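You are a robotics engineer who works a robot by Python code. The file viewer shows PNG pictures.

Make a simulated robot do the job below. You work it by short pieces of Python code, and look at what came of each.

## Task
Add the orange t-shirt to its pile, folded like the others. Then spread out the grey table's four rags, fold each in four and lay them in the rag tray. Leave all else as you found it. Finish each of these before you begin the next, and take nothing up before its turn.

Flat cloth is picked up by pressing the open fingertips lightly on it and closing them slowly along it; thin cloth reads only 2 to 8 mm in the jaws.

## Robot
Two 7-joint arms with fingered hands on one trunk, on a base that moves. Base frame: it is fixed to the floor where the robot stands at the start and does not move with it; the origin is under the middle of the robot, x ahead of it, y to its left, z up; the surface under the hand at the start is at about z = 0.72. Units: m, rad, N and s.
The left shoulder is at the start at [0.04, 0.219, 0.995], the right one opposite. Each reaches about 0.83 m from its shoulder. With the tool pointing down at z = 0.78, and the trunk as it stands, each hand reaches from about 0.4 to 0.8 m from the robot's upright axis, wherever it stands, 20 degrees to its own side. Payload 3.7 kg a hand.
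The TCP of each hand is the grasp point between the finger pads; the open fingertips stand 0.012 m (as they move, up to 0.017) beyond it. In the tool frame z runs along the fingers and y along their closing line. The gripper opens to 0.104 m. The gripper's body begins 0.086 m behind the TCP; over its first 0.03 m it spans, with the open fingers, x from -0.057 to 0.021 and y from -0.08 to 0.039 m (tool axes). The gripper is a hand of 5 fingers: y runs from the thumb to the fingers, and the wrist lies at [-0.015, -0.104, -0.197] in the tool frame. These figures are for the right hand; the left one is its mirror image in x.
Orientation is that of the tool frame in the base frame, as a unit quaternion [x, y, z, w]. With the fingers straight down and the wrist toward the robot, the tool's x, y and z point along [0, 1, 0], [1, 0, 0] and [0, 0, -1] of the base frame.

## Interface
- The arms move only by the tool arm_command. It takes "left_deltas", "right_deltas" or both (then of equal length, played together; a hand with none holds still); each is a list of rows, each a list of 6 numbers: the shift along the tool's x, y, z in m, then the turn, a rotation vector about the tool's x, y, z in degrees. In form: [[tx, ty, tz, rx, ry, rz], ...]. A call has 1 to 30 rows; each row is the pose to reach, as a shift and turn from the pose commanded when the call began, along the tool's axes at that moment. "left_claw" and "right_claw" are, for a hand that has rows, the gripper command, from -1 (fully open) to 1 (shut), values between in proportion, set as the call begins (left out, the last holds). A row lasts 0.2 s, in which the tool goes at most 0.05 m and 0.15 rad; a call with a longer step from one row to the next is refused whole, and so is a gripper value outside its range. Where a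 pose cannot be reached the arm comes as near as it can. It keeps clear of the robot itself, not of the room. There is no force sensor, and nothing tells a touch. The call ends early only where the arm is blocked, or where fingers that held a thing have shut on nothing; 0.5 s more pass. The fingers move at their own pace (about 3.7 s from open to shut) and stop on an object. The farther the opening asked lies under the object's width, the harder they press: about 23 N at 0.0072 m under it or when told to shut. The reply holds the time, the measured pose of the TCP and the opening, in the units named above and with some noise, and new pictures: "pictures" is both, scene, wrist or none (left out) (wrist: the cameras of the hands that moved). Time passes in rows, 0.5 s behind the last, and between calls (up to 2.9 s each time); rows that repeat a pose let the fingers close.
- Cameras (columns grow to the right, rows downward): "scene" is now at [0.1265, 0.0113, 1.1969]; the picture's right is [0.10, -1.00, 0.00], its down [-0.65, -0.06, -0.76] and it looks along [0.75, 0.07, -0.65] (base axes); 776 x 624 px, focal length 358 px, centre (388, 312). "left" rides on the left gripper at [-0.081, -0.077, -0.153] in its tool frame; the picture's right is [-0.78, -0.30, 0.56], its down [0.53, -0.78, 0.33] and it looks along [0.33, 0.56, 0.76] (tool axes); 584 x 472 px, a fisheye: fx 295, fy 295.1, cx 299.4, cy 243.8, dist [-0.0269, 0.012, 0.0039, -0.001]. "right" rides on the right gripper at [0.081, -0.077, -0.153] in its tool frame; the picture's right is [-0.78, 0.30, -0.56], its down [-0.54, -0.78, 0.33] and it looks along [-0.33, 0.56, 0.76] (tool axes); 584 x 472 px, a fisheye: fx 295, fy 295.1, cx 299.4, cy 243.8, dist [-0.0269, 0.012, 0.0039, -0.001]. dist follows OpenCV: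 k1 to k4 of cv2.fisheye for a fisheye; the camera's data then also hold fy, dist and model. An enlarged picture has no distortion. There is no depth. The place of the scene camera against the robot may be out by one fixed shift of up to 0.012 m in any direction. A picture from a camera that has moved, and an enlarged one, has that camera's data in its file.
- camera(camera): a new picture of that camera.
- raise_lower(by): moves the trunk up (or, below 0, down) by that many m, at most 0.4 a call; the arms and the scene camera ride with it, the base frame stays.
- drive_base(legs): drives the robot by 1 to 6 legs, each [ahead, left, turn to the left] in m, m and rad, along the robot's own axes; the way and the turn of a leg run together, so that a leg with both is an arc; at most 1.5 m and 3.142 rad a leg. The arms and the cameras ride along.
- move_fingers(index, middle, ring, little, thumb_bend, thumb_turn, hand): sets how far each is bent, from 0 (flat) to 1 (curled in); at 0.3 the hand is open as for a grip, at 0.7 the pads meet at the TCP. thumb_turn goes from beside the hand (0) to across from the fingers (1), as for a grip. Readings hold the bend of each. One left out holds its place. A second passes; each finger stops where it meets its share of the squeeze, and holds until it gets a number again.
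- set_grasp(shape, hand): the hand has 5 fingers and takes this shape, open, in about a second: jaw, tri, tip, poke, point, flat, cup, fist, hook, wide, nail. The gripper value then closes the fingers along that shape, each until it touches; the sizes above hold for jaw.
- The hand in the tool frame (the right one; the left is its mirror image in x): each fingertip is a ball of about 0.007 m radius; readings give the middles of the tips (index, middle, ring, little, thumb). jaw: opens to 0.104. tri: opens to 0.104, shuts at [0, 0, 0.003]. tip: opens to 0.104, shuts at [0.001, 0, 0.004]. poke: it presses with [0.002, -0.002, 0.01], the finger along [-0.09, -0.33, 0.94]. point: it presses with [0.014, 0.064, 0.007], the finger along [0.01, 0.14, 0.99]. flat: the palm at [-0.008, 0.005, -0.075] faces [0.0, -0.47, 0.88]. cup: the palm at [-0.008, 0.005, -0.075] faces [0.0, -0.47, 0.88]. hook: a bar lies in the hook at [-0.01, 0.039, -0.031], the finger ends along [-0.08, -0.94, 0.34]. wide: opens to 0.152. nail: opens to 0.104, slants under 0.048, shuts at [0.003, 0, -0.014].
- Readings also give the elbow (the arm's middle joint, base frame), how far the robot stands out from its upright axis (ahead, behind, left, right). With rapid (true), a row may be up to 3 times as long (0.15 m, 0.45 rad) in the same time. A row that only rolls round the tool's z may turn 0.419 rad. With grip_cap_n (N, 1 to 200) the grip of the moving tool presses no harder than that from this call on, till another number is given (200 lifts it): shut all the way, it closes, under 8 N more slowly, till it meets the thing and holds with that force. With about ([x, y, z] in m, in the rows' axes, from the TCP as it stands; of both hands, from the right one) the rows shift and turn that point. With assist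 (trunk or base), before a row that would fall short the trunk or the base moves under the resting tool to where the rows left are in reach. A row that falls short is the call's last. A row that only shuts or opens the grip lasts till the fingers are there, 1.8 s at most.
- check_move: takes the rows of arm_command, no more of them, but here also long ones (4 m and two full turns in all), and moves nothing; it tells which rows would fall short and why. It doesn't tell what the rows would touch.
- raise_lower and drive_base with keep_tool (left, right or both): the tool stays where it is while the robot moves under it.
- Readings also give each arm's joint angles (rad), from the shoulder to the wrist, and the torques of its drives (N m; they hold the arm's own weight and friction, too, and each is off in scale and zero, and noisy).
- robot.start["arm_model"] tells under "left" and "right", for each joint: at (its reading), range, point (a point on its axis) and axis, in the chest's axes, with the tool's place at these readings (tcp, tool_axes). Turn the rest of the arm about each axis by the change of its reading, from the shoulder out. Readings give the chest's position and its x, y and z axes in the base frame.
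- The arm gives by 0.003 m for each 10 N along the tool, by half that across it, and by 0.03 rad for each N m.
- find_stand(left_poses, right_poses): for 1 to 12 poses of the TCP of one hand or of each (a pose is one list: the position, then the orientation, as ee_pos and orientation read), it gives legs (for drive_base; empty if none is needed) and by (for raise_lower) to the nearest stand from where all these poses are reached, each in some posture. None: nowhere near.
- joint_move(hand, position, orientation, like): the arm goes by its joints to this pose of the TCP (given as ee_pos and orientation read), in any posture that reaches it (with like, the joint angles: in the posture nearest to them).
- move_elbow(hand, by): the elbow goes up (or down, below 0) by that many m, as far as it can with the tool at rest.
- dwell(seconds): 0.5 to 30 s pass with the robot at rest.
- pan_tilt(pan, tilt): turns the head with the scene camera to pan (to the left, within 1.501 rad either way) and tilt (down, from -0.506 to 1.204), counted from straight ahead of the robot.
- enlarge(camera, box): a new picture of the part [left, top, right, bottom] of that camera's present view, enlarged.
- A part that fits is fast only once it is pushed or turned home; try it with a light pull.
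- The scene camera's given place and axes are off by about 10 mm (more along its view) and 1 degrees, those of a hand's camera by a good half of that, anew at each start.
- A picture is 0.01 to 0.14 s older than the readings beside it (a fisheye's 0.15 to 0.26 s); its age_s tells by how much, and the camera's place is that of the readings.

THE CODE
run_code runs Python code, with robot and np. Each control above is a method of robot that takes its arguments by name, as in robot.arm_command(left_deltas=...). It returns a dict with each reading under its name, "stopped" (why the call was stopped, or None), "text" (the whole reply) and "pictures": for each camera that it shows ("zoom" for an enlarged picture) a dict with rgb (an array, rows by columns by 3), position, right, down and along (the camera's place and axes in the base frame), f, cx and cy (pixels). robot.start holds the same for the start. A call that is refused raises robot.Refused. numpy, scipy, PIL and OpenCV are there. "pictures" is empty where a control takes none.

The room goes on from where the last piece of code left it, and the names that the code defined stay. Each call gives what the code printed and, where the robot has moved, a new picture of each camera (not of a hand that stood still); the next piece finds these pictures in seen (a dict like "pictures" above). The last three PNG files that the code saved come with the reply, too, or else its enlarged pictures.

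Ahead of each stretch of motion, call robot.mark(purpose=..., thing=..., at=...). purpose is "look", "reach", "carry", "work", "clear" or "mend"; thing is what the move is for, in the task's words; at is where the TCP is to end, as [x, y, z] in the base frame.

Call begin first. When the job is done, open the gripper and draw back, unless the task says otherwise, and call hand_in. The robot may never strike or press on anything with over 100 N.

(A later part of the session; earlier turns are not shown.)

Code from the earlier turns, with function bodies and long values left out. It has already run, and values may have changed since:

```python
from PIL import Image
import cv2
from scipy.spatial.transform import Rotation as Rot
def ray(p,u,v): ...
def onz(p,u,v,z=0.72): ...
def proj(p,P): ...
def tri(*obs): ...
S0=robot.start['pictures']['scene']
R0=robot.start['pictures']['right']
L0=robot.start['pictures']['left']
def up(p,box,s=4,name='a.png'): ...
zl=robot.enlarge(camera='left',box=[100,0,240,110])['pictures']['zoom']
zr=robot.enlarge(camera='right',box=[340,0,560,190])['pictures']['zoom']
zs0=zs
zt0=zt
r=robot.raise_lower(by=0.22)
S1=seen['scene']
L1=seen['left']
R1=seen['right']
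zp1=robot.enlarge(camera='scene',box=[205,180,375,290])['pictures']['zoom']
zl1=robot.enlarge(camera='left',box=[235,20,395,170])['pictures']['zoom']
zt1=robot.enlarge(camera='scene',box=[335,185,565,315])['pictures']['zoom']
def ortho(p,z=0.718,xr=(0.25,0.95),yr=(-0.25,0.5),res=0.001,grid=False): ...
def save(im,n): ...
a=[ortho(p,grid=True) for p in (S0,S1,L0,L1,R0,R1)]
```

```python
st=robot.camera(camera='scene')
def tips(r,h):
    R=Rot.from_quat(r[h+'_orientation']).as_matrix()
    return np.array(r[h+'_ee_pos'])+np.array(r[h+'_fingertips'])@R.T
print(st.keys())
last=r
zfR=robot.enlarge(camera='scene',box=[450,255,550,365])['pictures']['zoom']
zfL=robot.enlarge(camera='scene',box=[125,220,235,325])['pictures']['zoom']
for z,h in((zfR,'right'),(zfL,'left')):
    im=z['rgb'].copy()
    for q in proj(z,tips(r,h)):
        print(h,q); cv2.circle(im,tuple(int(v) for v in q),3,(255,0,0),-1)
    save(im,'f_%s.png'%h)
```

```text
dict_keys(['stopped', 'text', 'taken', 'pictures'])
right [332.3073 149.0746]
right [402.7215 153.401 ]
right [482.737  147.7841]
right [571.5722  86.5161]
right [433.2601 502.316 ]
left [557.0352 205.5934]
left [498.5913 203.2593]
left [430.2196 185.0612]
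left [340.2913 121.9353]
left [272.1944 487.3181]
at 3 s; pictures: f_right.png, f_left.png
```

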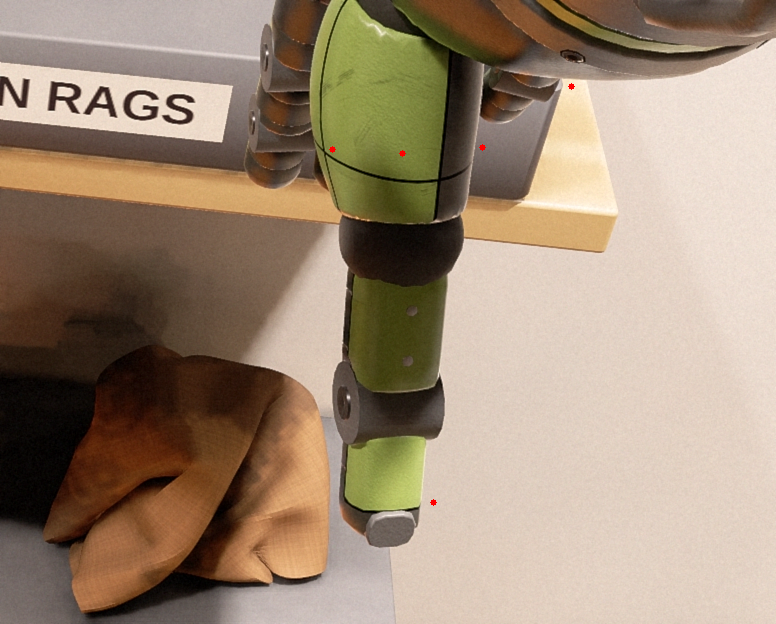

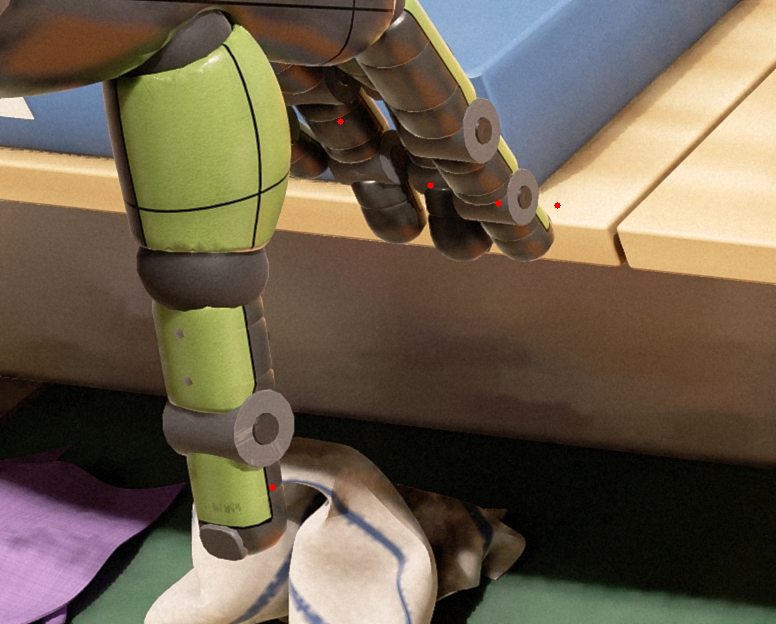

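```python
from scipy.optimize import least_squares
O={
'S0':dict(s1=(335,349),s2=(342,385),s3=(351,407),s4=(329,446),pu=(397,419),s6=(415,465),s7=(372,480),s8=(376,524),hL=(225,607),hR=(519,630),slL=(160,310),slLi=(203,391),slR=(627,348),slRi=(572,421),nL=(351,229),nR=(453,235),tFL=(57,617),tFR=(682,666),gr=(358,183),br=(578,200)),
'S1':dict(s1=(333,349),s2=(340,384),s3=(349,407),s4=(326,445),pu=(395,419),s6=(414,465),s7=(370,480),s8=(373,525),hL=(222,607),hR=(518,631),slL=(157,309),slLi=(201,391),slR=(626,347),slRi=(571,421),nL=(350,227),nR=(452,234),tFL=(53,617),tFR=(682,668),gr=(356,181),br=(576,199)),
'L0':dict(s1=(350,339),s2=(356,376),s3=(364,400),s4=(340,439),pu=(412,412),s6=(429,461),s7=(384,475),s8=(386,521),hL=(229,599),slL=(171,294),slLi=(215,380),nL=(371,213),nR=(476,221),tFL=(60,601),gr=(379,167),br=(605,196)),
'L1':dict(s1=(351,339),s2=(357,376),s3=(366,400),s4=(341,438),pu=(413,412),s6=(430,461),s7=(385,475),s8=(387,521),hL=(230,599),slL=(172,293),slLi=(217,379),nL=(371,212),nR=(476,221),tFL=(60,600),gr=(380,167),br=(607,194)),
'R0':dict(s1=(343,339),s2=(349,376),s3=(357,401),s4=(333,440),pu=(404,413),s6=(421,462),s7=(377,476),s8=(379,523),hR=(524,636),slL=(162,294),slLi=(205,381),slR=(645,343),slRi=(584,421),nL=(362,211),nR=(469,221),gr=(372,166),br=(599,191)),
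'R1':dict(s1=(344,338),s2=(350,376),s3=(359,400),s4=(334,439),pu=(406,412),s6=(423,461),s7=(379,475),s8=(380,522),hR=(524,634),slL=(164,293),slLi=(207,380),slR=(645,342),slRi=(586,420),nL=(364,211),nR=(470,221),tFR=(690,673),gr=(373,166),br=(600,192))}
PIC=dict(S0=S0,S1=S1,L0=L0,L1=L1,R0=R0,R1=R1)
CAM=dict(S='scene',L='left',R='right')
obs=[]
for k,d in O.items():
    for n,(c,rw) in d.items():
        P=np.array([0.95-rw*0.001,0.5-c*0.001,0.718]); uv=proj(PIC[k],P)[0]
        obs.append((n,CAM[k[0]],PIC[k],uv,0.002))
def add(n,cam,p,u,v,s=0.002): obs.append((n,cam,p,np.array([u,v],float),s))
add('shc','scene',zs0,76,375);add('shc','scene',zp1,63,421);add('shc','left',zl,252,537)
add('blb','scene',zs0,229,143);add('blb','scene',zp1,185,111);add('blb','left',zl,181,292)
add('ppu','scene',zs0,418,281);add('ppu','scene',zp1,391,345);add('ppu','left',zl1,303,388)
add('ps1','scene',zs0,326,227);add('ps1','scene',zp1,298,255);add('ps1','left',zl1,153,399)
add('pFR','scene',zs0,578,306);add('pFR','scene',zp1,541,373);add('pFR','left',zl1,451,295)
add('lTL','scene',zt0,248,327);add('lTL','scene',zt1,224,356);add('lTL','right',zr,66,144)
add('lBL','scene',zt0,246,372);add('lBL','scene',zt1,223,388);add('lBL','right',zr,33,206)
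add('lTR','scene',zt0,508,341);add('lTR','scene',zt1,463,379);add('lTR','right',zr,199,365)
add('lBR','scene',zt0,500,387);add('lBR','scene',zt1,458,414);add('lBR','right',zr,162,397)
add('shR','scene',zt1,686,478);add('shR','right',zr,205,546)
tR=tips(r,'right');tL=tips(r,'left')
known=[(zfR,(274,160),tR[0]),(zfR,(383,505),tR[4]),(zfR,(508,97),tR[3]),(zfL,(523,232),tL[0]),(zfL,(461,232),tL[1]),(zfL,(392,213),tL[2]),(zfL,(243,522),tL[4])]
def corr(p,e):
    q=dict(p);B=np.stack([p['right'],p['down'],p['along']],1)
    B2=B@Rot.from_rotvec(e[3:]).as_matrix()
    q['position']=np.array(p['position'])+B@e[:3];q['right'],q['down'],q['along']=B2.T
    return q
names=sorted({o[0] for o in obs}); planar=[n for n in O['S0']]
X0=[]
for n in names:
    X0.append(tri(*[(o[2],*o[3]) for o in obs if o[0]==n])[0])
cams=['scene','left','right']
def resid(v):
    E={c:v[6*i:6*i+6] for i,c in enumerate(cams)};zt_=v[18];X=v[19:].reshape(-1,3);res=[]
    for n,c,p,uv,s in obs:
        o,d=ray(corr(p,E[c]),*uv);w=X[names.index(n)]-o
        res+=list(np.cross(w/np.linalg.norm(w),d)/s)
    for p,uv,P in known:
        o,d=ray(corr(p,E['scene']),*uv);res+=list(np.cross(P-o,d)/0.004)
    for n in planar: res.append((X[names.index(n)][2]-zt_)/(0.001 if n not in('gr','br','tFL','tFR') else 0.003))
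    res.append((zt_-0.721)/0.006)
    res+=list(E['scene']/np.array([.007,.007,.01,.012,.012,.012]))
    for c in('left','right'): res+=list(E[c]/np.array([.005,.005,.006,.009,.009,.009]))
    return np.array(res)
sol=least_squares(resid,np.r_[np.zeros(18),0.72,np.ravel(X0)],loss='soft_l1')
E={c:sol.x[6*i:6*i+6] for i,c in enumerate(cams)}
print(E,sol.x[18],np.sqrt(np.mean(sol.fun**2)))
for n,x in zip(names,sol.x[19:].reshape(-1,3)): print(n,x)
```

```text
{'scene': array([-0.0028,  0.0008, -0.0108,  0.0083,  0.0239,  0.0117]), 'left': array([ 0.0004,  0.0003,  0.0002, -0.008 , -0.0054,  0.0005]), 'right': array([ 0.001 , -0.0008,  0.0064, -0.0024, -0.0073, -0.0041])} 0.7188658918370197 0.352514381382593
blb [0.9596 0.4242 1.0741]
br [ 0.7527 -0.0972  0.7197]
gr [0.7798 0.1263 0.7178]
hL [0.3491 0.2728 0.7183]
hR [ 0.3173 -0.0256  0.719 ]
lBL [0.6863 0.026  1.0385]
lBR [ 0.6702 -0.1029  1.0395]
lTL [0.6852 0.0258 1.0606]
lTR [ 0.6722 -0.1031  1.0607]
nL [0.7338 0.1347 0.7188]
nR [0.7253 0.0304 0.7184]
pFR [0.7408 0.1855 1.0515]
ppu [0.7488 0.2539 1.0585]
ps1 [0.8148 0.3164 1.0652]
pu [0.5363 0.0928 0.7192]
s1 [0.6089 0.154  0.7187]
s2 [0.5722 0.1479 0.7188]
s3 [0.5483 0.1395 0.7189]
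s4 [0.5097 0.1634 0.7189]
s6 [0.488  0.0757 0.7194]
s7 [0.4741 0.1196 0.719 ]
s8 [0.4281 0.1175 0.7193]
shR [ 0.6631 -0.2313  1.0098]
shc [0.7257 0.4046 1.0243]
slL [0.6532 0.3323 0.7186]
slLi [0.5674 0.2882 0.7197]
slR [ 0.6056 -0.1434  0.7186]
slRi [ 0.5293 -0.0846  0.719 ]
tFL [0.345  0.4451 0.7137]
tFR [ 0.2778 -0.1912  0.7166]
at 3 s; pictures: none, as the robot has not moved
```

```python
def C(p,cam): return corr(p,E[cam])
TH=np.radians(-5.9); TO=np.array([0.3115,0.127,0.]); RT=Rot.from_euler('z',TH).as_matrix()
def B(u,v,z): return TO+RT@np.array([u,v,z])
def T(P): return (np.asarray(P)-TO)@RT
for n,x in zip(names,sol.x[19:].reshape(-1,3)):
    if n in('hL','hR','nL','nR','slL','slR','slLi','slRi','tFL','tFR','shc','shR','blb','pFR','gr','br','pu'): print(n,T(x))
zs0c,zp1c,zl1c,zt0c,zt1c=C(zs0,'scene'),C(zp1,'scene'),C(zl1,'left'),C(zt0,'scene'),C(zt1,'scene')
def tt(*o):
    X,e=tri(*o); return T(X),np.round(e,4)
print('pile top FL',tt((zs0c,223,272),(zl1c,157,511),(zp1c,204,332)))
print('pile top BR',tt((zs0c,697,203),(zl1c,340,105),(zp1c,650,195)))
print('neckL',tt((zl1c,143,273),(zp1c,420,167)),'neckR',tt((zl1c,266,149),(zp1c,588,174)))
print('shelf back',T(onz(zp1c,276,199,1.025)),T(onz(zp1c,720,236,1.025)))
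print('tray FL top',tt((zt0c,60,294),(zt1c,51,319)),'BL top',tt((zt0c,145,219),(zt1c,128,166)),'BL in',tt((zt0c,149,285),(zt1c,132,221)))
print('tray BR top',T(onz(zt0c,650,240,1.07)),'FR bot',T(onz(zt1c,640,447,1.025)))
AM=robot.start['arm_model']
def fk(h,q):
    m=AM[h];R=np.eye(3);t=np.zeros(3);pts=[];axs=[]
    for i in range(7):
        a=np.array(m['axis'][i]);a=a/np.linalg.norm(a);p=np.array(m['point'][i])
        pts.append(R@p+t);axs.append(R@a)
        Ri=Rot.from_rotvec(a*(q[i]-m['at'][i])).as_matrix()
        t=t+R@(p-Ri@p);R=R@Ri
    return R@np.array(m['tcp'])+t,R@np.array(m['tool_axes']).T,np.array(pts),np.array(axs)
def ik(h,p,R,q0,it=60):
    q=np.array(q0,float);rg=np.array(AM[h]['range'])
    for k in range(it):
        pp,RR,pts,axs=fk(h,q)
        e=np.r_[p-pp,0.3*Rot.from_matrix(R@RR.T).as_rotvec()]
        if np.linalg.norm(e)<3e-4:break
        J=np.vstack([np.cross(axs,pp-pts).T,0.3*axs.T])
        w=np.ones(7)
        for _ in range(2):
            Jw=J*w; dq=w*(Jw.T@np.linalg.solve(Jw@Jw.T+1e-4*np.eye(6),e))
            w=np.where(((q+dq<rg[:,0]+.04)&(dq<0))|((q+dq>rg[:,1]-.04)&(dq>0)),0.02,w)
        dq*=min(1,0.3/np.abs(dq).max());q=np.clip(q+dq,rg[:,0]+.03,rg[:,1]-.03)
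    return q,np.linalg.norm(e),pts
RD=np.array([[0,1,0],[1,0,0],[0,0,-1.]]).T
def ori(h,yaw=0,pitch=0,roll=0):
    # table frame; yaw: inward positive (deg), pitch: fingers toward tool +y, roll: index side down
    s=1 if h=='right' else -1
    return Rot.from_euler('z',s*yaw,degrees=True).as_matrix()@RD@Rot.from_euler('x',-pitch,degrees=True).as_matrix()@Rot.from_euler('y',-s*roll,degrees=True).as_matrix()
print(ori('right',0,30,0),ori('right',0,0,30))
for h in('left','right'):
    print(h,fk(h,r[h+'_joint angles'])[0]+r['chest position'],r[h+'_ee_pos'])
for us in(-0.30,-0.34,-0.38):
  for zc in(1.0,1.1,1.2):
    out=[]
    for (u,v,z,yw) in[(0.04,-0.13,0.73,0),(0.04,-0.13,0.73,30),(0.03,-0.13,1.12,30),(0.41,-0.13,0.73,0),(0.41,-0.13,0.73,30),(0.41,0,0.73,60),(0.41,-0.14,0.73,90)]:
        q,e,pts=ik('right',np.array([u-us,v,z-zc]),ori('right',yw),[0.8,0.8,-0.5,1.8,-1.5,1.2,-1.5]);out.append(round(e,3))
    print(us,zc,out)
```

```text
blb [0.6141 0.3622 1.0741]
br [ 0.4619 -0.1776  0.7197]
gr [0.4659 0.0474 0.7178]
hL [0.0224 0.1489 0.7183]
hR [ 0.0214 -0.1512  0.719 ]
nL [0.4193 0.0511 0.7188]
nR [ 0.4216 -0.0535  0.7184]
pFR [0.421  0.1023 1.0515]
pu [ 0.2271 -0.0109  0.7192]
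shR [ 0.3866 -0.3202  1.0098]
shc [0.3835 0.3187 1.0243]
slL [0.3188 0.2393 0.7186]
slLi [0.238  0.1867 0.7197]
slR [ 0.3204 -0.2387  0.7186]
slRi [ 0.2384 -0.1881  0.719 ]
tFL [0.0006 0.3198 0.7137]
tFR [-0.0008 -0.3199  0.7166]
pile top FL (array([0.415 , 0.2563, 1.0592]), array([0.0005, 0.0006, 0.0005]))
pile top BR (array([0.5848, 0.096 , 1.0615]), array([0.0005, 0.0006, 0.0005]))
neckL (array([0.6061, 0.2279, 1.0566]), array([0.0003, 0.0003])) neckR (array([0.611 , 0.1364, 1.0581]), array([0.0002, 0.0002]))
shelf back [0.6173 0.3218 1.025 ] [0.6193 0.0682 1.025 ]
tray FL top (array([0.3868, 0.0371, 1.0701]), array([0.0002, 0.0002])) BL top (array([0.5904, 0.0357, 1.0706]), array([0.0002, 0.0002])) BL in (array([0.5868, 0.033 , 1.0317]), array([0.0003, 0.0003]))
tray BR top [ 0.5955 -0.2884  1.07  ] FR bot [ 0.3885 -0.2928  1.025 ]
[[ 0.     0.866  0.5  ]
 [ 1.     0.     0.   ]
 [ 0.     0.5   -0.866]] [[ 0.     1.     0.   ]
 [ 0.866  0.    -0.5  ]
 [-0.5    0.    -0.866]]
left [0.5099 0.3341 1.132 ] [0.5112, 0.3349, 1.1281]
right [ 0.4703 -0.0938  1.1386] [0.4721, -0.0931, 1.1359]
-0.3 1.0 [np.float64(0.012), np.float64(0.004), np.float64(0.0), np.float64(0.0), np.float64(0.087), np.float64(0.153), np.float64(0.24)]
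-0.3 1.1 [np.float64(0.0), np.float64(0.0), np.float64(0.0), np.float64(0.0), np.float64(0.062), np.float64(0.076), np.float64(0.221)]
-0.3 1.2 [np.float64(0.021), np.float64(0.114), np.float64(0.0), np.float64(0.022), np.float64(0.054), np.float64(0.088), np.float64(0.126)]
-0.34 1.0 [np.float64(0.0), np.float64(0.0), np.float64(0.0), np.float64(0.004), np.float64(0.092), np.float64(0.2), np.float64(0.126)]
-0.34 1.1 [np.float64(0.0), np.float64(0.0), np.float64(0.0), np.float64(0.022), np.float64(0.087), np.float64(0.099), np.float64(0.13)]
-0.34 1.2 [np.float64(0.012), np.float64(0.0), np.float64(0.0), np.float64(0.057), np.float64(0.08), np.float64(0.116), np.float64(0.146)]
-0.38 1.0 [np.float64(0.0), np.float64(0.0), np.float64(0.0), np.float64(0.041), np.float64(0.112), np.float64(0.252), np.float64(0.15)]
-0.38 1.1 [np.float64(0.0), np.float64(0.0), np.float64(0.0), np.float64(0.059), np.float64(0.096), np.float64(0.204), np.float64(0.161)]
-0.38 1.2 [np.float64(0.039), np.float64(0.0), np.float64(0.0), np.float64(0.091), np.float64(0.126), np.float64(0.173), np.float64(0.178)]
at 3 s; pictures: none, as the robot has not moved
```

```python
from scipy.spatial.transform import Slerp
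from scipy.interpolate import PchipInterpolator
ST={'r':r}
CMD={}
def meas(h,r=None):
    r=r or ST['r']
    return T(np.array(r[h+'_ee_pos'])),RT.T@Rot.from_quat(r[h+'_orientation']).as_matrix()
def sync(*hs):
    for h in hs or('left','right'): CMD[h]=meas(h)
sync()
def rel(h,p,R,base=None):
    p0,R0=base or CMD[h]
    return [float(x) for x in np.r_[R0.T@(np.asarray(p)-p0),np.degrees(Rot.from_matrix(R0.T@R).as_rotvec())]]
def show(r=None,hs=('left','right')):
    r=r or ST['r']
    for h in hs:
        p,R=meas(h,r);print(h,'p',p,'err',np.round((p-CMD[h][0])*1000,1),'ang',round(np.degrees(Rot.from_matrix(CMD[h][1].T@R).magnitude()),1),'open',r[h+'_opening'],'q',r[h+'_joint angles'],'elb',T(np.array(r[h+'_elbow'])))
    print('t',r['time'],'stopped',r['stopped'],'chest',T(np.array(r['chest position'])))
def dense(h,wps,n=400):
    ps=[CMD[h][0]];Rs=[CMD[h][1]]
    for w in wps:
        ps.append(np.array(w[0],float));Rs.append(w[1] if len(w)>1 and w[1] is not None else Rs[-1])
    k=np.arange(len(ps));s=np.linspace(0,k[-1],n*(len(ps)-1)+1)
    return np.array(ps),Rot.from_matrix(np.array(Rs))
def plan(paths,step=0.04,astep=0.13,ease=True):
    D={h:dense(h,w) for h,w in paths.items()}
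    seg=np.max([np.maximum(np.linalg.norm(np.diff(p,axis=0),axis=1)/step,(R[:-1].inv()*R[1:]).magnitude()/astep) for p,R in D.values()],0)
    k=np.r_[0,np.cumsum(np.maximum(seg,1e-3))]
    F={h:(PchipInterpolator(k,p),Slerp(k,R)) for h,(p,R) in D.items()}
    n=max(1,int(np.ceil(k[-1])))
    while True:
        w=np.ones(n)
        if ease and n>=4: w[0]=w[-1]=0.45
        s=np.minimum(np.cumsum(w)/w.sum()*k[-1],k[-1]);s0=np.r_[0,s];ok=True
        for h,(f,g) in F.items():
            R=g(s0)
            if np.linalg.norm(np.diff(f(s0),axis=0),axis=1).max()>min(0.049,step*1.2) or (R[:-1].inv()*R[1:]).magnitude().max()>min(0.147,astep*1.13): ok=False
        if ok:break
        n+=1
    return {h:list(zip(f(s),g(s).as_matrix())) for h,(f,g) in F.items()}
def claw(o): return float(np.clip(1-o/0.052,-1,1))
def play(P,op=None,cap=None,pics=None,check=False):
    op=op or {}
    n=len(next(iter(P.values())))
    if check:
        rr=robot.check_move(**{h+'_deltas':[rel(h,*x) for x in (P[h] if n<=30 else P[h][1::2])] for h in P}); print(n,'rows:',rr['text']);return rr
    for i in range(0,n,30):
        kw={h+'_deltas':[rel(h,*x) for x in P[h][i:i+30]] for h in P}
        for h,o in op.items(): kw[h+'_claw']=claw(o)
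        if cap: kw['grip_cap_n']=cap
        if pics: kw['pictures']=pics
        rr=robot.arm_command(**kw);ST['r']=rr
        for h in P: CMD[h]=P[h][i:i+30][-1]
        if rr['stopped']:
            print('STOPPED',rr['stopped']);print(rr['text'][:600]);sync(*P.keys());break
    return rr
def go(left=None,right=None,op=None,step=0.04,astep=0.13,cap=None,pics=None,check=False,ease=True):
    paths={h:w for h,w in(('left',left),('right',right)) if w is not None}
    return play(plan(paths,step,astep,ease),op,cap,pics,check)
def mark(purpose,thing,p): robot.mark(purpose=purpose,thing=thing,at=[round(float(x),3) for x in B(*p)])
def base():
    x,y,a=ST['r']['robot x, y, heading'];p=T([x,y,0]);return p[0],p[1],np.degrees(a-TH)
def drive(u,v,hd=0,**kw):
    u0,v0,h0=base();a=np.radians(h0);d=np.radians(hd-h0)
    loc=np.array([[np.cos(a),np.sin(a)],[-np.sin(a),np.cos(a)]])@np.array([u-u0,v-v0])
    if abs(d)>1e-4:
        M=np.array([[np.sin(d),-(1-np.cos(d))],[1-np.cos(d),np.sin(d)]])/d;loc=np.linalg.solve(M,loc)
    rr=robot.drive_base(legs=[[float(loc[0]),float(loc[1]),float(d)]],**kw);ST['r']=rr;sync();print('base',np.round(base(),3),rr['stopped']);return rr
def trunk(z,**kw):
    rr=robot.raise_lower(by=float(z-ST['r']['chest position'][2]),**kw);ST['r']=rr;sync();print('trunk',rr['chest position'],rr['stopped']);return rr
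print(base())
# equivalent poses for a stand at u=-0.335, v=0, chest 1.07
def equiv(h,p,R,us,vs,hd,zc):
    u0,v0,h0=base();Rz=Rot.from_euler('z',h0-hd,degrees=True).as_matrix()
    return Rz@(np.array(p)-[us,vs,zc])+[u0,v0,ST['r']['chest position'][2]],Rz@R
def vcheck(paths,us,vs,hd,zc):
    rr=robot.check_move(**{h+'_deltas':[rel(h,*equiv(h,p,R,us,vs,hd,zc)) for p,R in w] for h,w in paths.items()});print(rr['text'])
def sym(u,v,z,yaw=0,pitch=0,roll=0,vc=0): return {'left':((u,vc+v,z),ori('left',yaw,pitch,roll)),'right':((u,vc-v,z),ori('right',yaw,pitch,roll))}
def symp(L): return {h:[sym(*x)[h] for x in L] for h in('left','right')}
W=symp([(0.04,.125,.80,20),(0.04,.125,.73,20),(0.02,.125,.95,25),(-.02,.125,1.13,35),(0.1,.125,1.02,20),(0.25,.125,.88,10),(0.395,.125,.735,5)])
for us,zc in((-0.335,1.07),(-0.35,1.0)): vcheck(W,us,0,0,zc)
```

```text
(np.float64(-0.2940618162289371), np.float64(-0.16047743840222162), np.float64(5.957295779513083))
every row is in reach
left fingertips at the last pose, as now bent (base frame): [[0.789, 0.112, 0.879], [0.792, 0.128, 0.878], [0.794, 0.145, 0.882], [0.792, 0.16, 0.902], [0.673, 0.128, 0.88]]
right fingertips at the last pose, as now bent (base frame): [[0.789, -0.116, 0.878], [0.791, -0.133, 0.877], [0.793, -0.15, 0.881], [0.792, -0.165, 0.9], [0.673, -0.132, 0.879]]
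every row is in reach
left fingertips at the last pose, as now bent (base frame): [[0.804, 0.112, 0.949], [0.806, 0.128, 0.949], [0.809, 0.145, 0.953], [0.807, 0.16, 0.972], [0.688, 0.128, 0.95]]
right fingertips at the last pose, as now bent (base frame): [[0.804, -0.116, 0.948], [0.806, -0.133, 0.947], [0.808, -0.15, 0.951], [0.807, -0.165, 0.97], [0.688, -0.132, 0.949]]
at 3 s; pictures: scene
```

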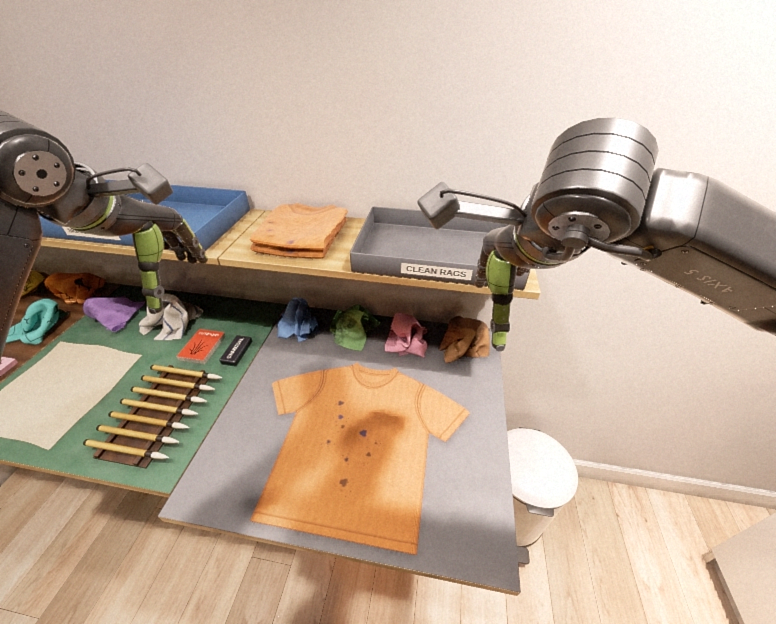

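```python
mark('reach','orange t-shirt',(0.045,-0.125,0.77))
drive(-0.335,0,0)
trunk(1.07)
show()
W=symp([(0.043,.125,.77,20)])
go(**W,check=True)
rr=go(**W,op={'left':0.04,'right':0.04})
show()
print(rr['left_fingertips'],rr['right_fingertips'],rr['left_bend'])
```

```text
base [-0.337  0.002 -0.001] None
trunk [-0.0222, 0.1644, 1.0712] None
left p [0.1737 0.3365 0.9845] err [0. 0. 0.] ang 0.0 open 0.1037 q [1.0, 0.84, -0.321, 1.826, 0.935, -1.843, 0.422] elb [-0.1048  0.4535  0.9711]
right p [ 0.1336 -0.0906  0.9917] err [0. 0. 0.] ang 0.0 open 0.1037 q [1.571, 0.571, -1.155, 2.0, -2.051, 1.808, -1.887] elb [-0.0214 -0.3731  1.08  ]
t 7.8 stopped None chest [-0.3358  0.0029  1.0712]
9 rows: every row is in reach
left fingertips at the last pose, as now bent (base frame): [[0.416, 0.216, 0.767], [0.425, 0.231, 0.766], [0.433, 0.246, 0.77], [0.437, 0.261, 0.789], [0.313, 0.273, 0.768]]
right fingertips at the last pose, as now bent (base frame): [[0.395, 0.018, 0.767], [0.401, 0.001, 0.766], [0.405, -0.015, 0.77], [0.406, -0.03, 0.789], [0.283, -0.017, 0.768]]
left p [0.0425 0.1251 0.7703] err [-0.5  0.1  0.3] ang 0.2 open 0.04 q [0.459, 0.695, -0.75, 2.36, 0.48, -1.555, 0.709] elb [-0.1719  0.4134  0.85  ]
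right p [ 0.0427 -0.1259  0.7709] err [-0.3 -0.9  0.9] ang 0.2 open 0.0397 q [1.096, 0.937, -1.473, 2.363, -2.555, 1.274, -1.984] elb [-0.1156 -0.4614  0.978 ]
t 10.6 stopped None chest [-0.3367  0.0021  1.0691]
[[-0.0062, 0.0276, 0.004], [0.0103, 0.0271, 0.0043], [0.0268, 0.0276, -0.0005], [0.0431, 0.0305, -0.0126], [-0.0002, -0.0271, 0.0026]] [[0.0061, 0.0272, 0.004], [-0.0112, 0.0269, 0.0045], [-0.0267, 0.0284, 0.0002], [-0.043, 0.03, -0.0115], [0.0, -0.0279, 0.0036]] [0.55, 0.55, 0.54, 0.54, 0.55, 1.0]
at 11 s; pictures: scene, right, left
```

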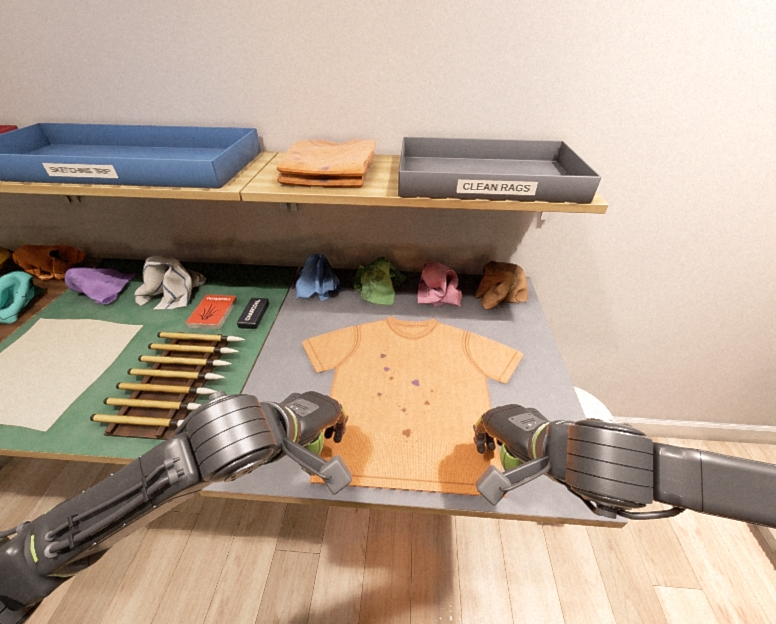

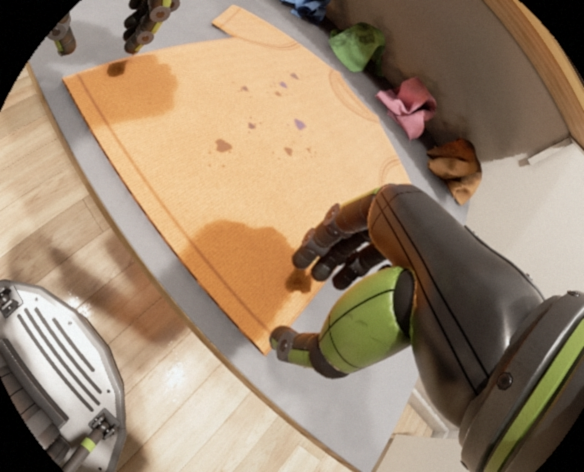

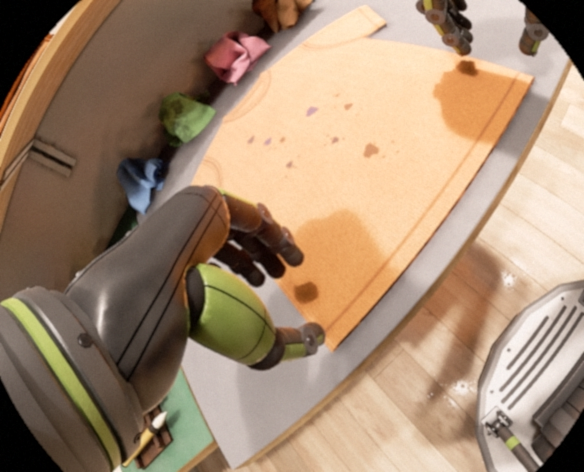

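```python
def pics():
    return {c:C(robot.camera(camera=c)['pictures'][c],c) for c in('scene','left','right')}
def tz(p,u,v,z=0.72): return T(onz(p,u,v,z))
def zoom(cam,box): return C(robot.enlarge(camera=cam,box=[int(x) for x in box])['pictures']['zoom'],cam)
def torth(p,z=0.72,ur=(-0.08,0.62),vr=(-0.35,0.35),res=0.001,g=0.05):
    us=np.arange(ur[1],ur[0],-res); vs=np.arange(vr[1],vr[0],-res)
    U,V=np.meshgrid(us,vs,indexing='ij')
    P=np.stack([U.ravel(),V.ravel(),np.full(U.size,z)],1)@RT.T+TO
    uv=proj(p,P).astype(np.float32); uv[((P-p['position'])@p['along'])<0.0]=-1
    im=cv2.remap(p['rgb'],uv[:,0].reshape(U.shape),uv[:,1].reshape(U.shape),cv2.INTER_CUBIC)
    if g:
        ov=im.copy()
        for x in np.arange(np.ceil(ur[0]/g)*g,ur[1],g):
            r_=int(round((ur[1]-x)/res)); cv2.line(ov,(0,r_),(im.shape[1],r_),(0,255,255),1)
            for i in(im,ov):cv2.putText(i,'%.2f'%x,(2,r_-2),0,0.4,(255,255,0),1)
        for y in np.arange(np.ceil(vr[0]/g)*g,vr[1],g):
            c=int(round((vr[1]-y)/res)); cv2.line(ov,(c,0),(c,im.shape[0]),(0,255,255),1)
            for i in(im,ov):cv2.putText(i,'%.2f'%y,(c+2,12),0,0.4,(255,255,0),1)
        im=cv2.addWeighted(im,0.75,ov,0.25,0)
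    return im
P={c:C(seen[c],c) for c in seen}
print('R corner',tz(P['right'],265,354),tz(P['left'],533,77),tt((P['right'],265,354),(P['left'],533,77)))
print('L corner',tz(P['left'],333,351),tz(P['right'],63,79),tt((P['left'],333,351),(P['right'],63,79)))
print('stain',tt((P['right'],223,146),(P['left'],371,150)),tt((P['right'],299,124),(P['left'],312,111)),tz(P['scene'],416,383))
print('base front',tz(P['right'],80,318,0.2),tz(P['right'],80,318,0.1))
```

```text
R corner [ 0.0202 -0.1485  0.72  ] [ 0.0214 -0.1516  0.72  ] (array([ 0.0193, -0.1471,  0.7239]), array([0.0005, 0.0005]))
L corner [0.019  0.1502 0.72  ] [0.0207 0.1494 0.72  ] (array([0.0205, 0.151 , 0.7183]), array([0.0008, 0.0008]))
stain (array([0.1137, 0.0029, 0.7225]), array([0.0002, 0.0002])) (array([ 0.2212, -0.0103,  0.7228]), array([0.0003, 0.0003])) [ 0.2251 -0.0126  0.72  ]
base front [-0.0914  0.041   0.2   ] [-0.097   0.0572  0.1   ]
at 11 s; pictures: none, as the robot has not moved
```

```python
def tq(): print('tq',ST['r']['left_joint torques'],ST['r']['right_joint torques'])
tq()
mark('reach','orange t-shirt',(0.038,-0.125,0.729))
rr=go(**symp([(0.038,.125,.745,20),(0.038,.125,.7295,20)]),step=0.015)
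show();tq()
print(rr['left_fingertips'],rr['right_fingertips'])
zoom('right',[215,215,375,375]);zoom('left',[225,215,385,375]);
```

```text
tq [9.71, 3.18, 4.57, 3.35, -0.28, 0.54, 0.12] [8.47, 1.43, 4.24, 2.48, -0.37, -0.12, -0.05]
left p [0.0376 0.1256 0.7311] err [-0.4  0.6  1.6] ang 0.3 open 0.0403 q [0.361, 0.712, -0.789, 2.313, 0.379, -1.429, 0.703] elb [-0.1966  0.4181  0.8409]
right p [ 0.0378 -0.1255  0.7324] err [-0.2 -0.5  2.9] ang 0.3 open 0.04 q [1.002, 0.929, -1.524, 2.316, -2.695, 1.21, -1.96] elb [-0.1238 -0.4593  0.96  ]
t 11.6 stopped None chest [-0.3374  0.0021  1.0692]
tq [7.25, 3.31, 3.35, 2.98, -0.13, 0.35, 0.09] [6.2, 2.11, 2.95, 2.67, -0.13, -0.07, -0.01]
[[-0.0062, 0.0276, 0.004], [0.011, 0.0262, 0.0032], [0.0268, 0.0276, -0.0005], [0.0431, 0.0305, -0.0126], [-0.0002, -0.0271, 0.0026]] [[0.0061, 0.0272, 0.004], [-0.0112, 0.0269, 0.0045], [-0.0267, 0.0284, 0.0002], [-0.043, 0.03, -0.0115], [0.0, -0.0279, 0.0036]]
at 12 s; pictures: scene, right, left, 031_zoom.png, 032_zoom.png
```

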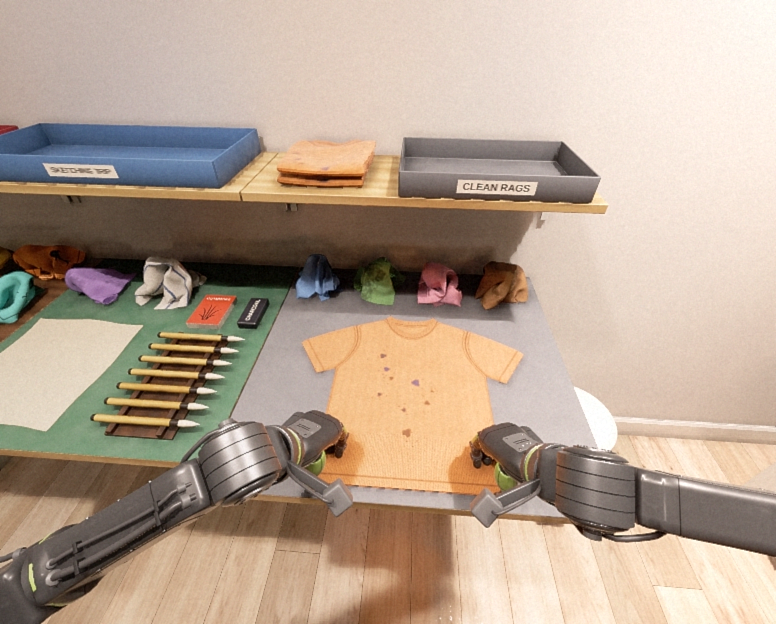

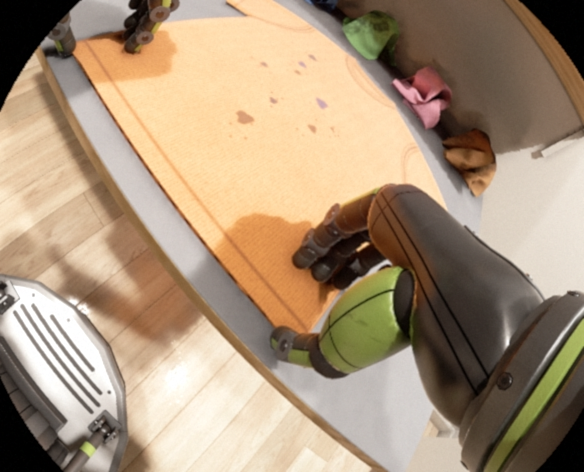

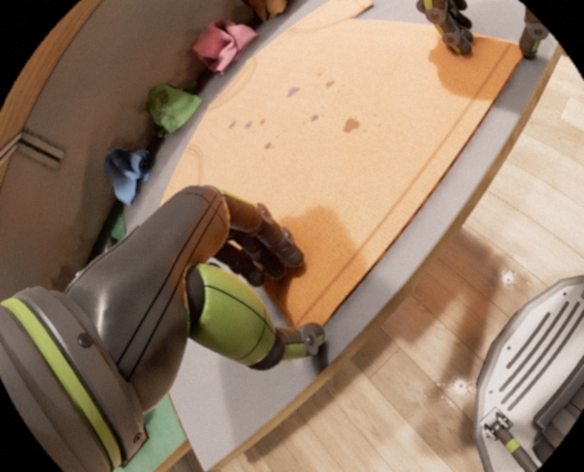

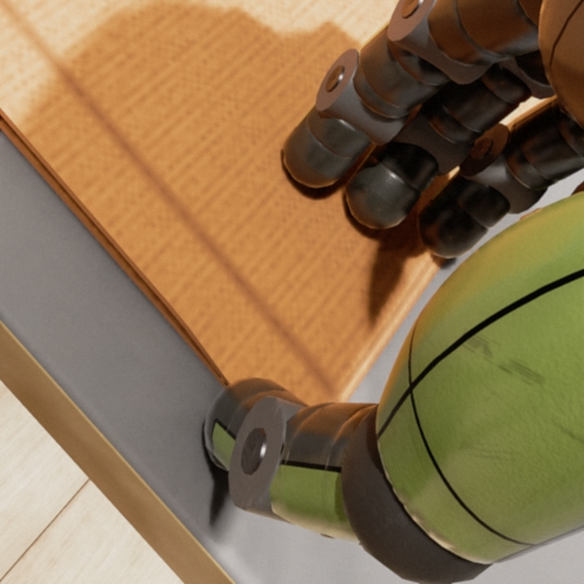

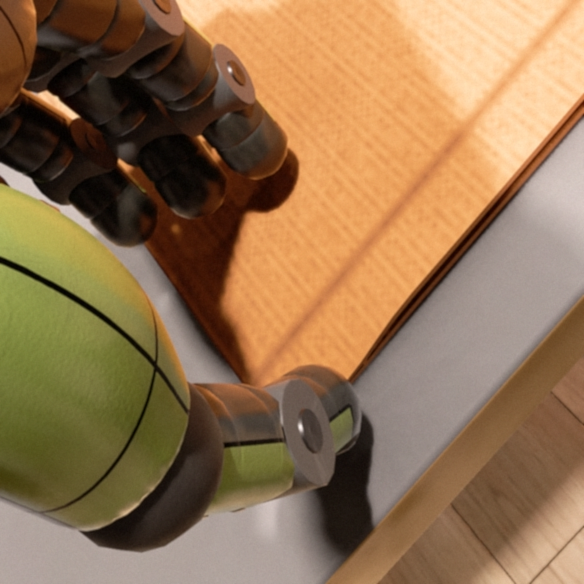

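```python
def grip(op,n=1,cap=None):
    return play({h:[CMD[h]]*n for h in op},op,cap)
rr=grip({'left':0,'right':0},2)
show();tq()
print(rr['left_fingertips'],rr['right_fingertips'])
zoom('right',[215,215,375,375]);zoom('left',[225,215,385,375]);
```

```text
left p [0.0369 0.1249 0.7318] err [-1.1 -0.1  2.3] ang 0.3 open 0.0 q [0.361, 0.71, -0.789, 2.314, 0.38, -1.431, 0.705] elb [-0.1954  0.417   0.8411]
right p [ 0.0372 -0.1244  0.733 ] err [-0.8  0.6  3.5] ang 0.2 open 0.0 q [1.004, 0.927, -1.522, 2.318, -2.691, 1.211, -1.96] elb [-0.123  -0.4592  0.96  ]
t 14.2 stopped None chest [-0.3377  0.0023  1.0691]
tq [7.08, 4.48, 3.34, 2.49, -0.19, 0.19, 0.03] [6.51, 2.31, 2.77, 1.82, -0.06, 0.26, -0.13]
[[-0.0082, 0.005, 0.0051], [0.012, 0.0024, 0.0048], [0.0267, -0.0004, 0.0007], [0.0429, 0.0023, -0.0114], [0.0001, -0.008, 0.0044]] [[0.0056, 0.0038, 0.0038], [-0.0106, 0.0045, 0.0052], [-0.0272, -0.0009, 0.0015], [-0.0429, 0.0013, -0.0116], [-0.0009, -0.0095, 0.0043]]
at 14 s; pictures: scene, right, left, 035_zoom.png, 036_zoom.png
```

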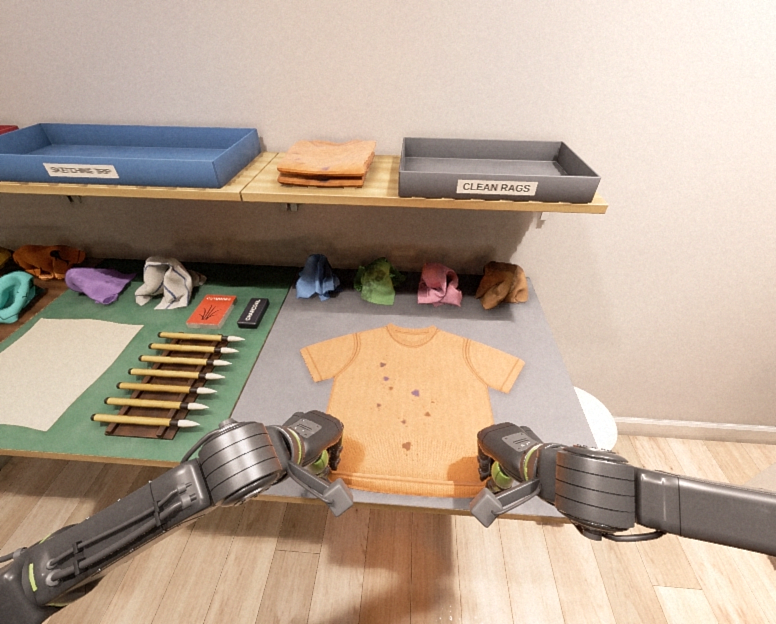

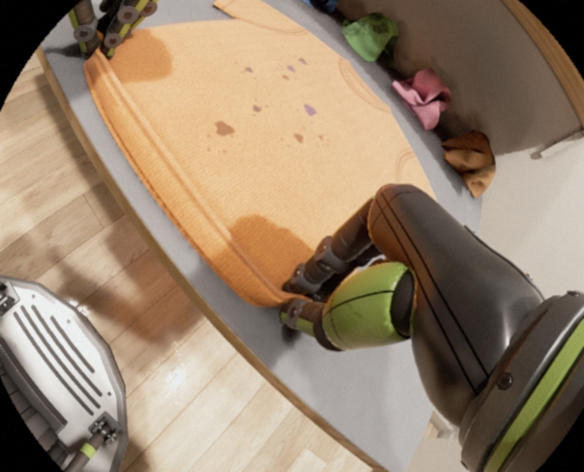

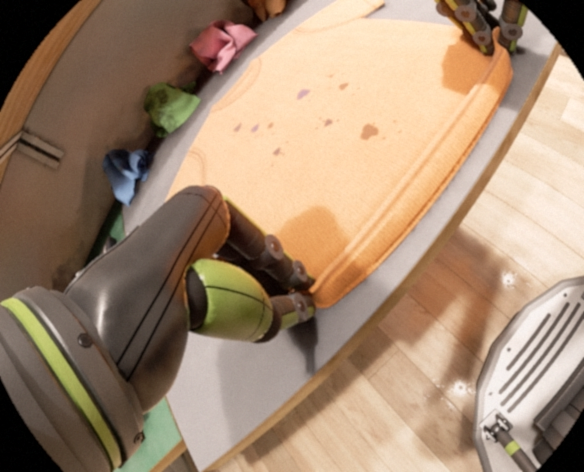

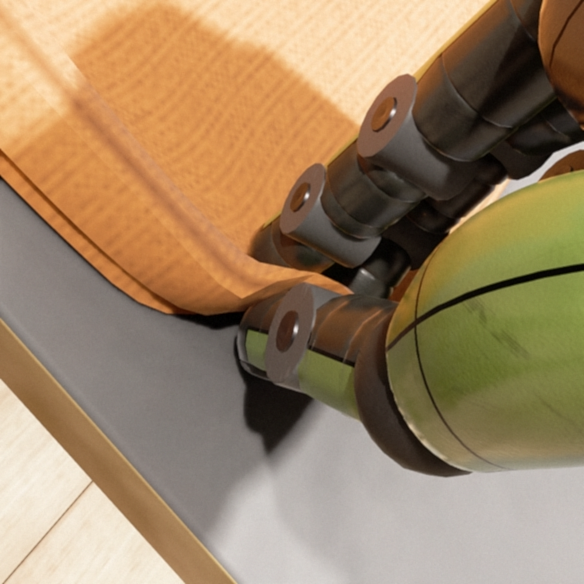

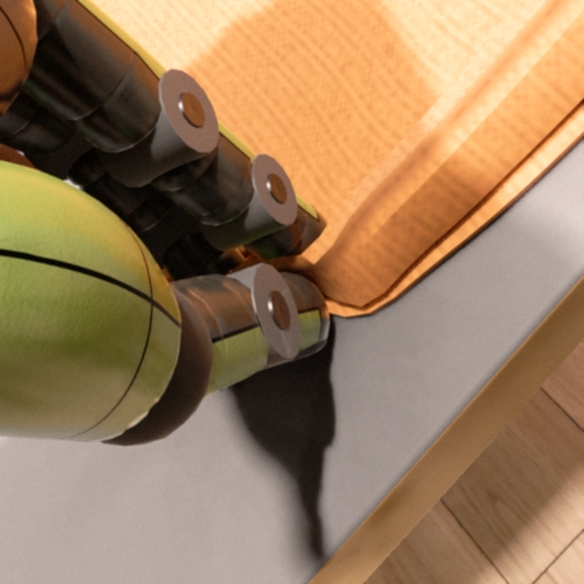

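```python
mark('work','orange t-shirt',(0.02,-0.127,0.93))
rr=go(**symp([(0.038,.125,.76,20),(0.025,.127,.93,22)]),step=0.03)
show()
zoom('right',[185,195,385,395]);zoom('left',[215,195,415,395]);
```

```text
left p [0.0238 0.1266 0.9303] err [-1.2 -0.4  0.3] ang 0.3 open 0.0 q [1.063, 0.726, -0.733, 2.473, 1.066, -1.859, 0.963] elb [-0.0752  0.4215  0.9638]
right p [ 0.0251 -0.127   0.9303] err [0.1 0.  0.3] ang 0.2 open 0.0 q [1.468, 0.946, -1.189, 2.47, -1.955, 1.513, -2.044] elb [-0.0973 -0.4634  1.057 ]
t 16.7 stopped None chest [-0.3362  0.0021  1.07  ]
at 17 s; pictures: scene, right, left, 039_zoom.png, 040_zoom.png
```

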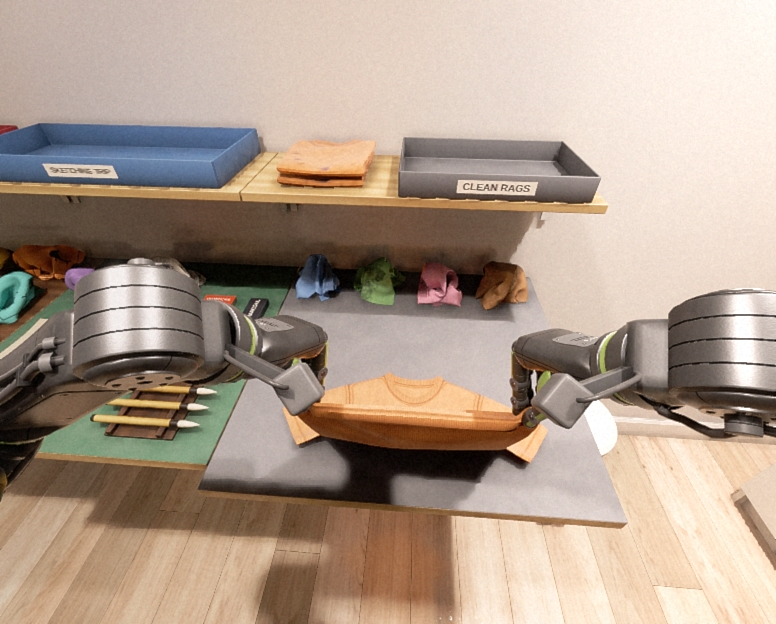

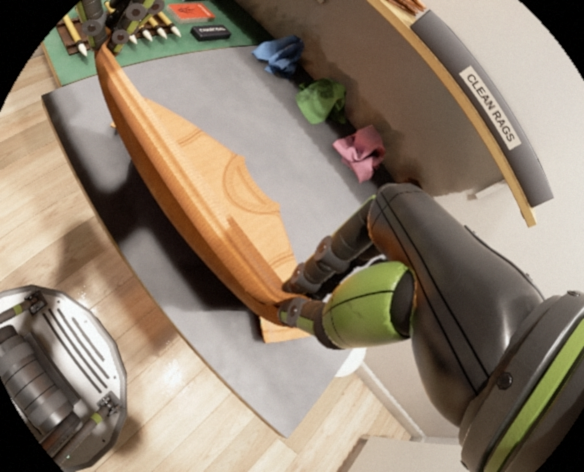

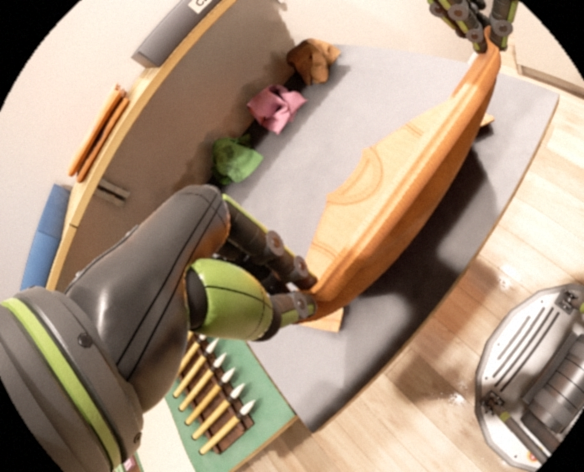

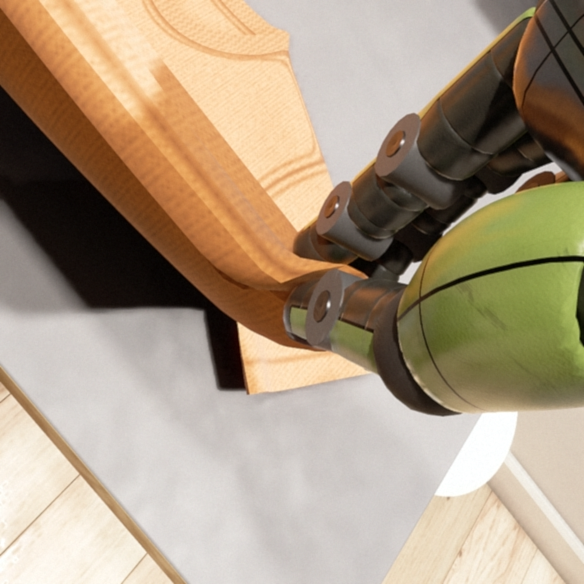

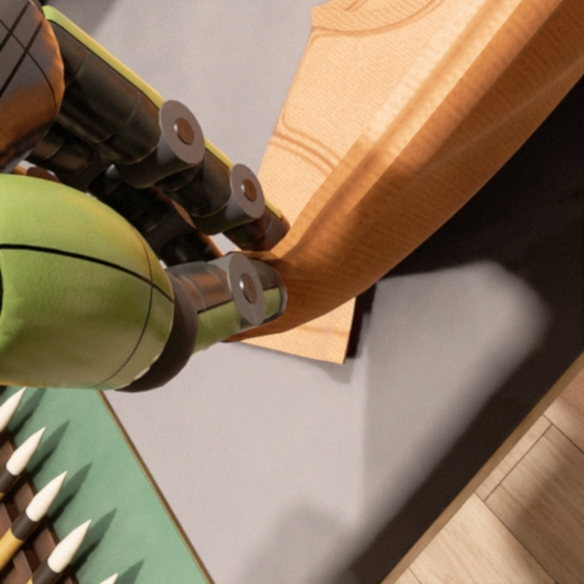

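```python
W=symp([(0.0,.128,1.05,32),(-0.025,.128,1.105,40)])
rc=go(**W,check=True)
if 'every row' in rc['text']:
    mark('work','orange t-shirt',(-0.025,-0.128,1.105))
    rr=go(**W,step=0.03)
show()
```

```text
5 rows: every row is in reach
left fingertips at the last pose, as now bent (base frame): [[0.296, 0.247, 1.1], [0.309, 0.263, 1.101], [0.317, 0.276, 1.104], [0.331, 0.285, 1.117], [0.293, 0.262, 1.101]]
right fingertips at the last pose, as now bent (base frame): [[0.273, 0.008, 1.1], [0.283, -0.005, 1.1], [0.287, -0.021, 1.104], [0.298, -0.033, 1.117], [0.264, -0.004, 1.101]]
left p [-0.0263  0.1272  1.1057] err [-1.3 -0.8  0.7] ang 0.1 open 0.0 q [1.778, 0.813, -0.784, 2.222, 1.815, -1.749, 0.81] elb [-0.0773  0.4414  1.1311]
right p [-0.025  -0.1288  1.1056] err [ 0.  -0.8  0.6] ang 0.1 open 0.0 q [1.841, 0.878, -0.869, 2.218, -1.293, 1.677, -2.372] elb [-0.0944 -0.4512  1.1399]
t 18.8 stopped None chest [-0.3363  0.002   1.0699]
at 19 s; pictures: scene, right, left
```

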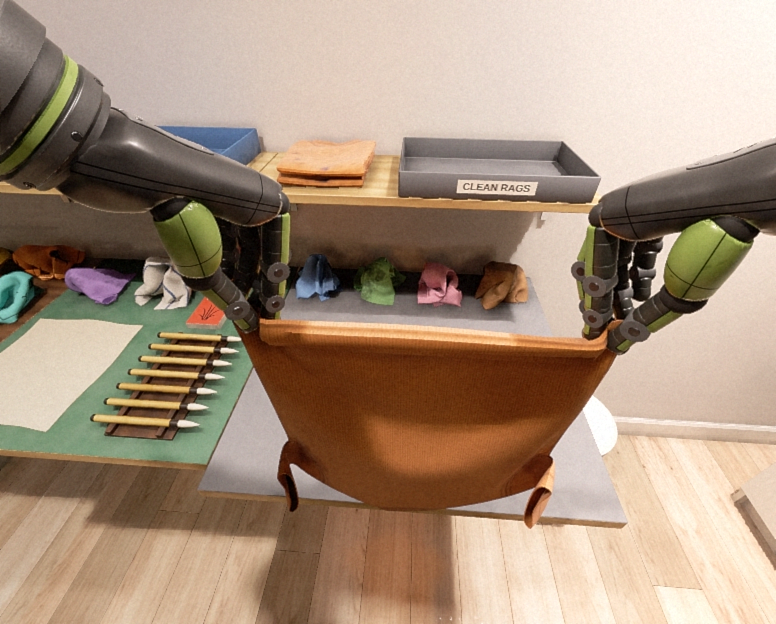

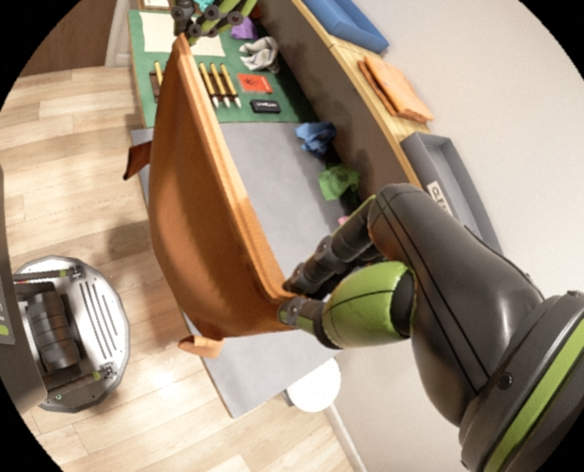

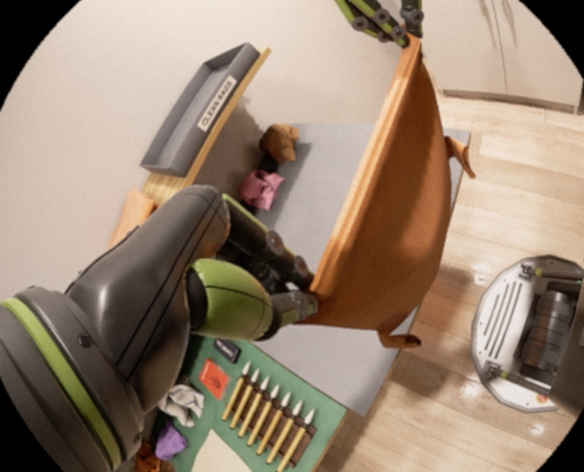

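```python
za=zoom('scene',[260,400,580,560]);zb=zoom('right',[100,120,300,380]);zc=zoom('left',[320,110,520,380])
for n,z in(('a',za),('b',zb),('c',zc)):
    im=z['rgb'].copy()
    for u in(-0.025,0.0,0.025):
        for v in(-0.05,0.05):
            q=proj(z,B(u,v,0.72))[0];cv2.circle(im,(int(q[0]),int(q[1])),3,(0,255,0) if u==0 else (0,0,255),-1)
    save(im,n+'.png')
```

```text
at 21 s; pictures: a.png, b.png, c.png
```

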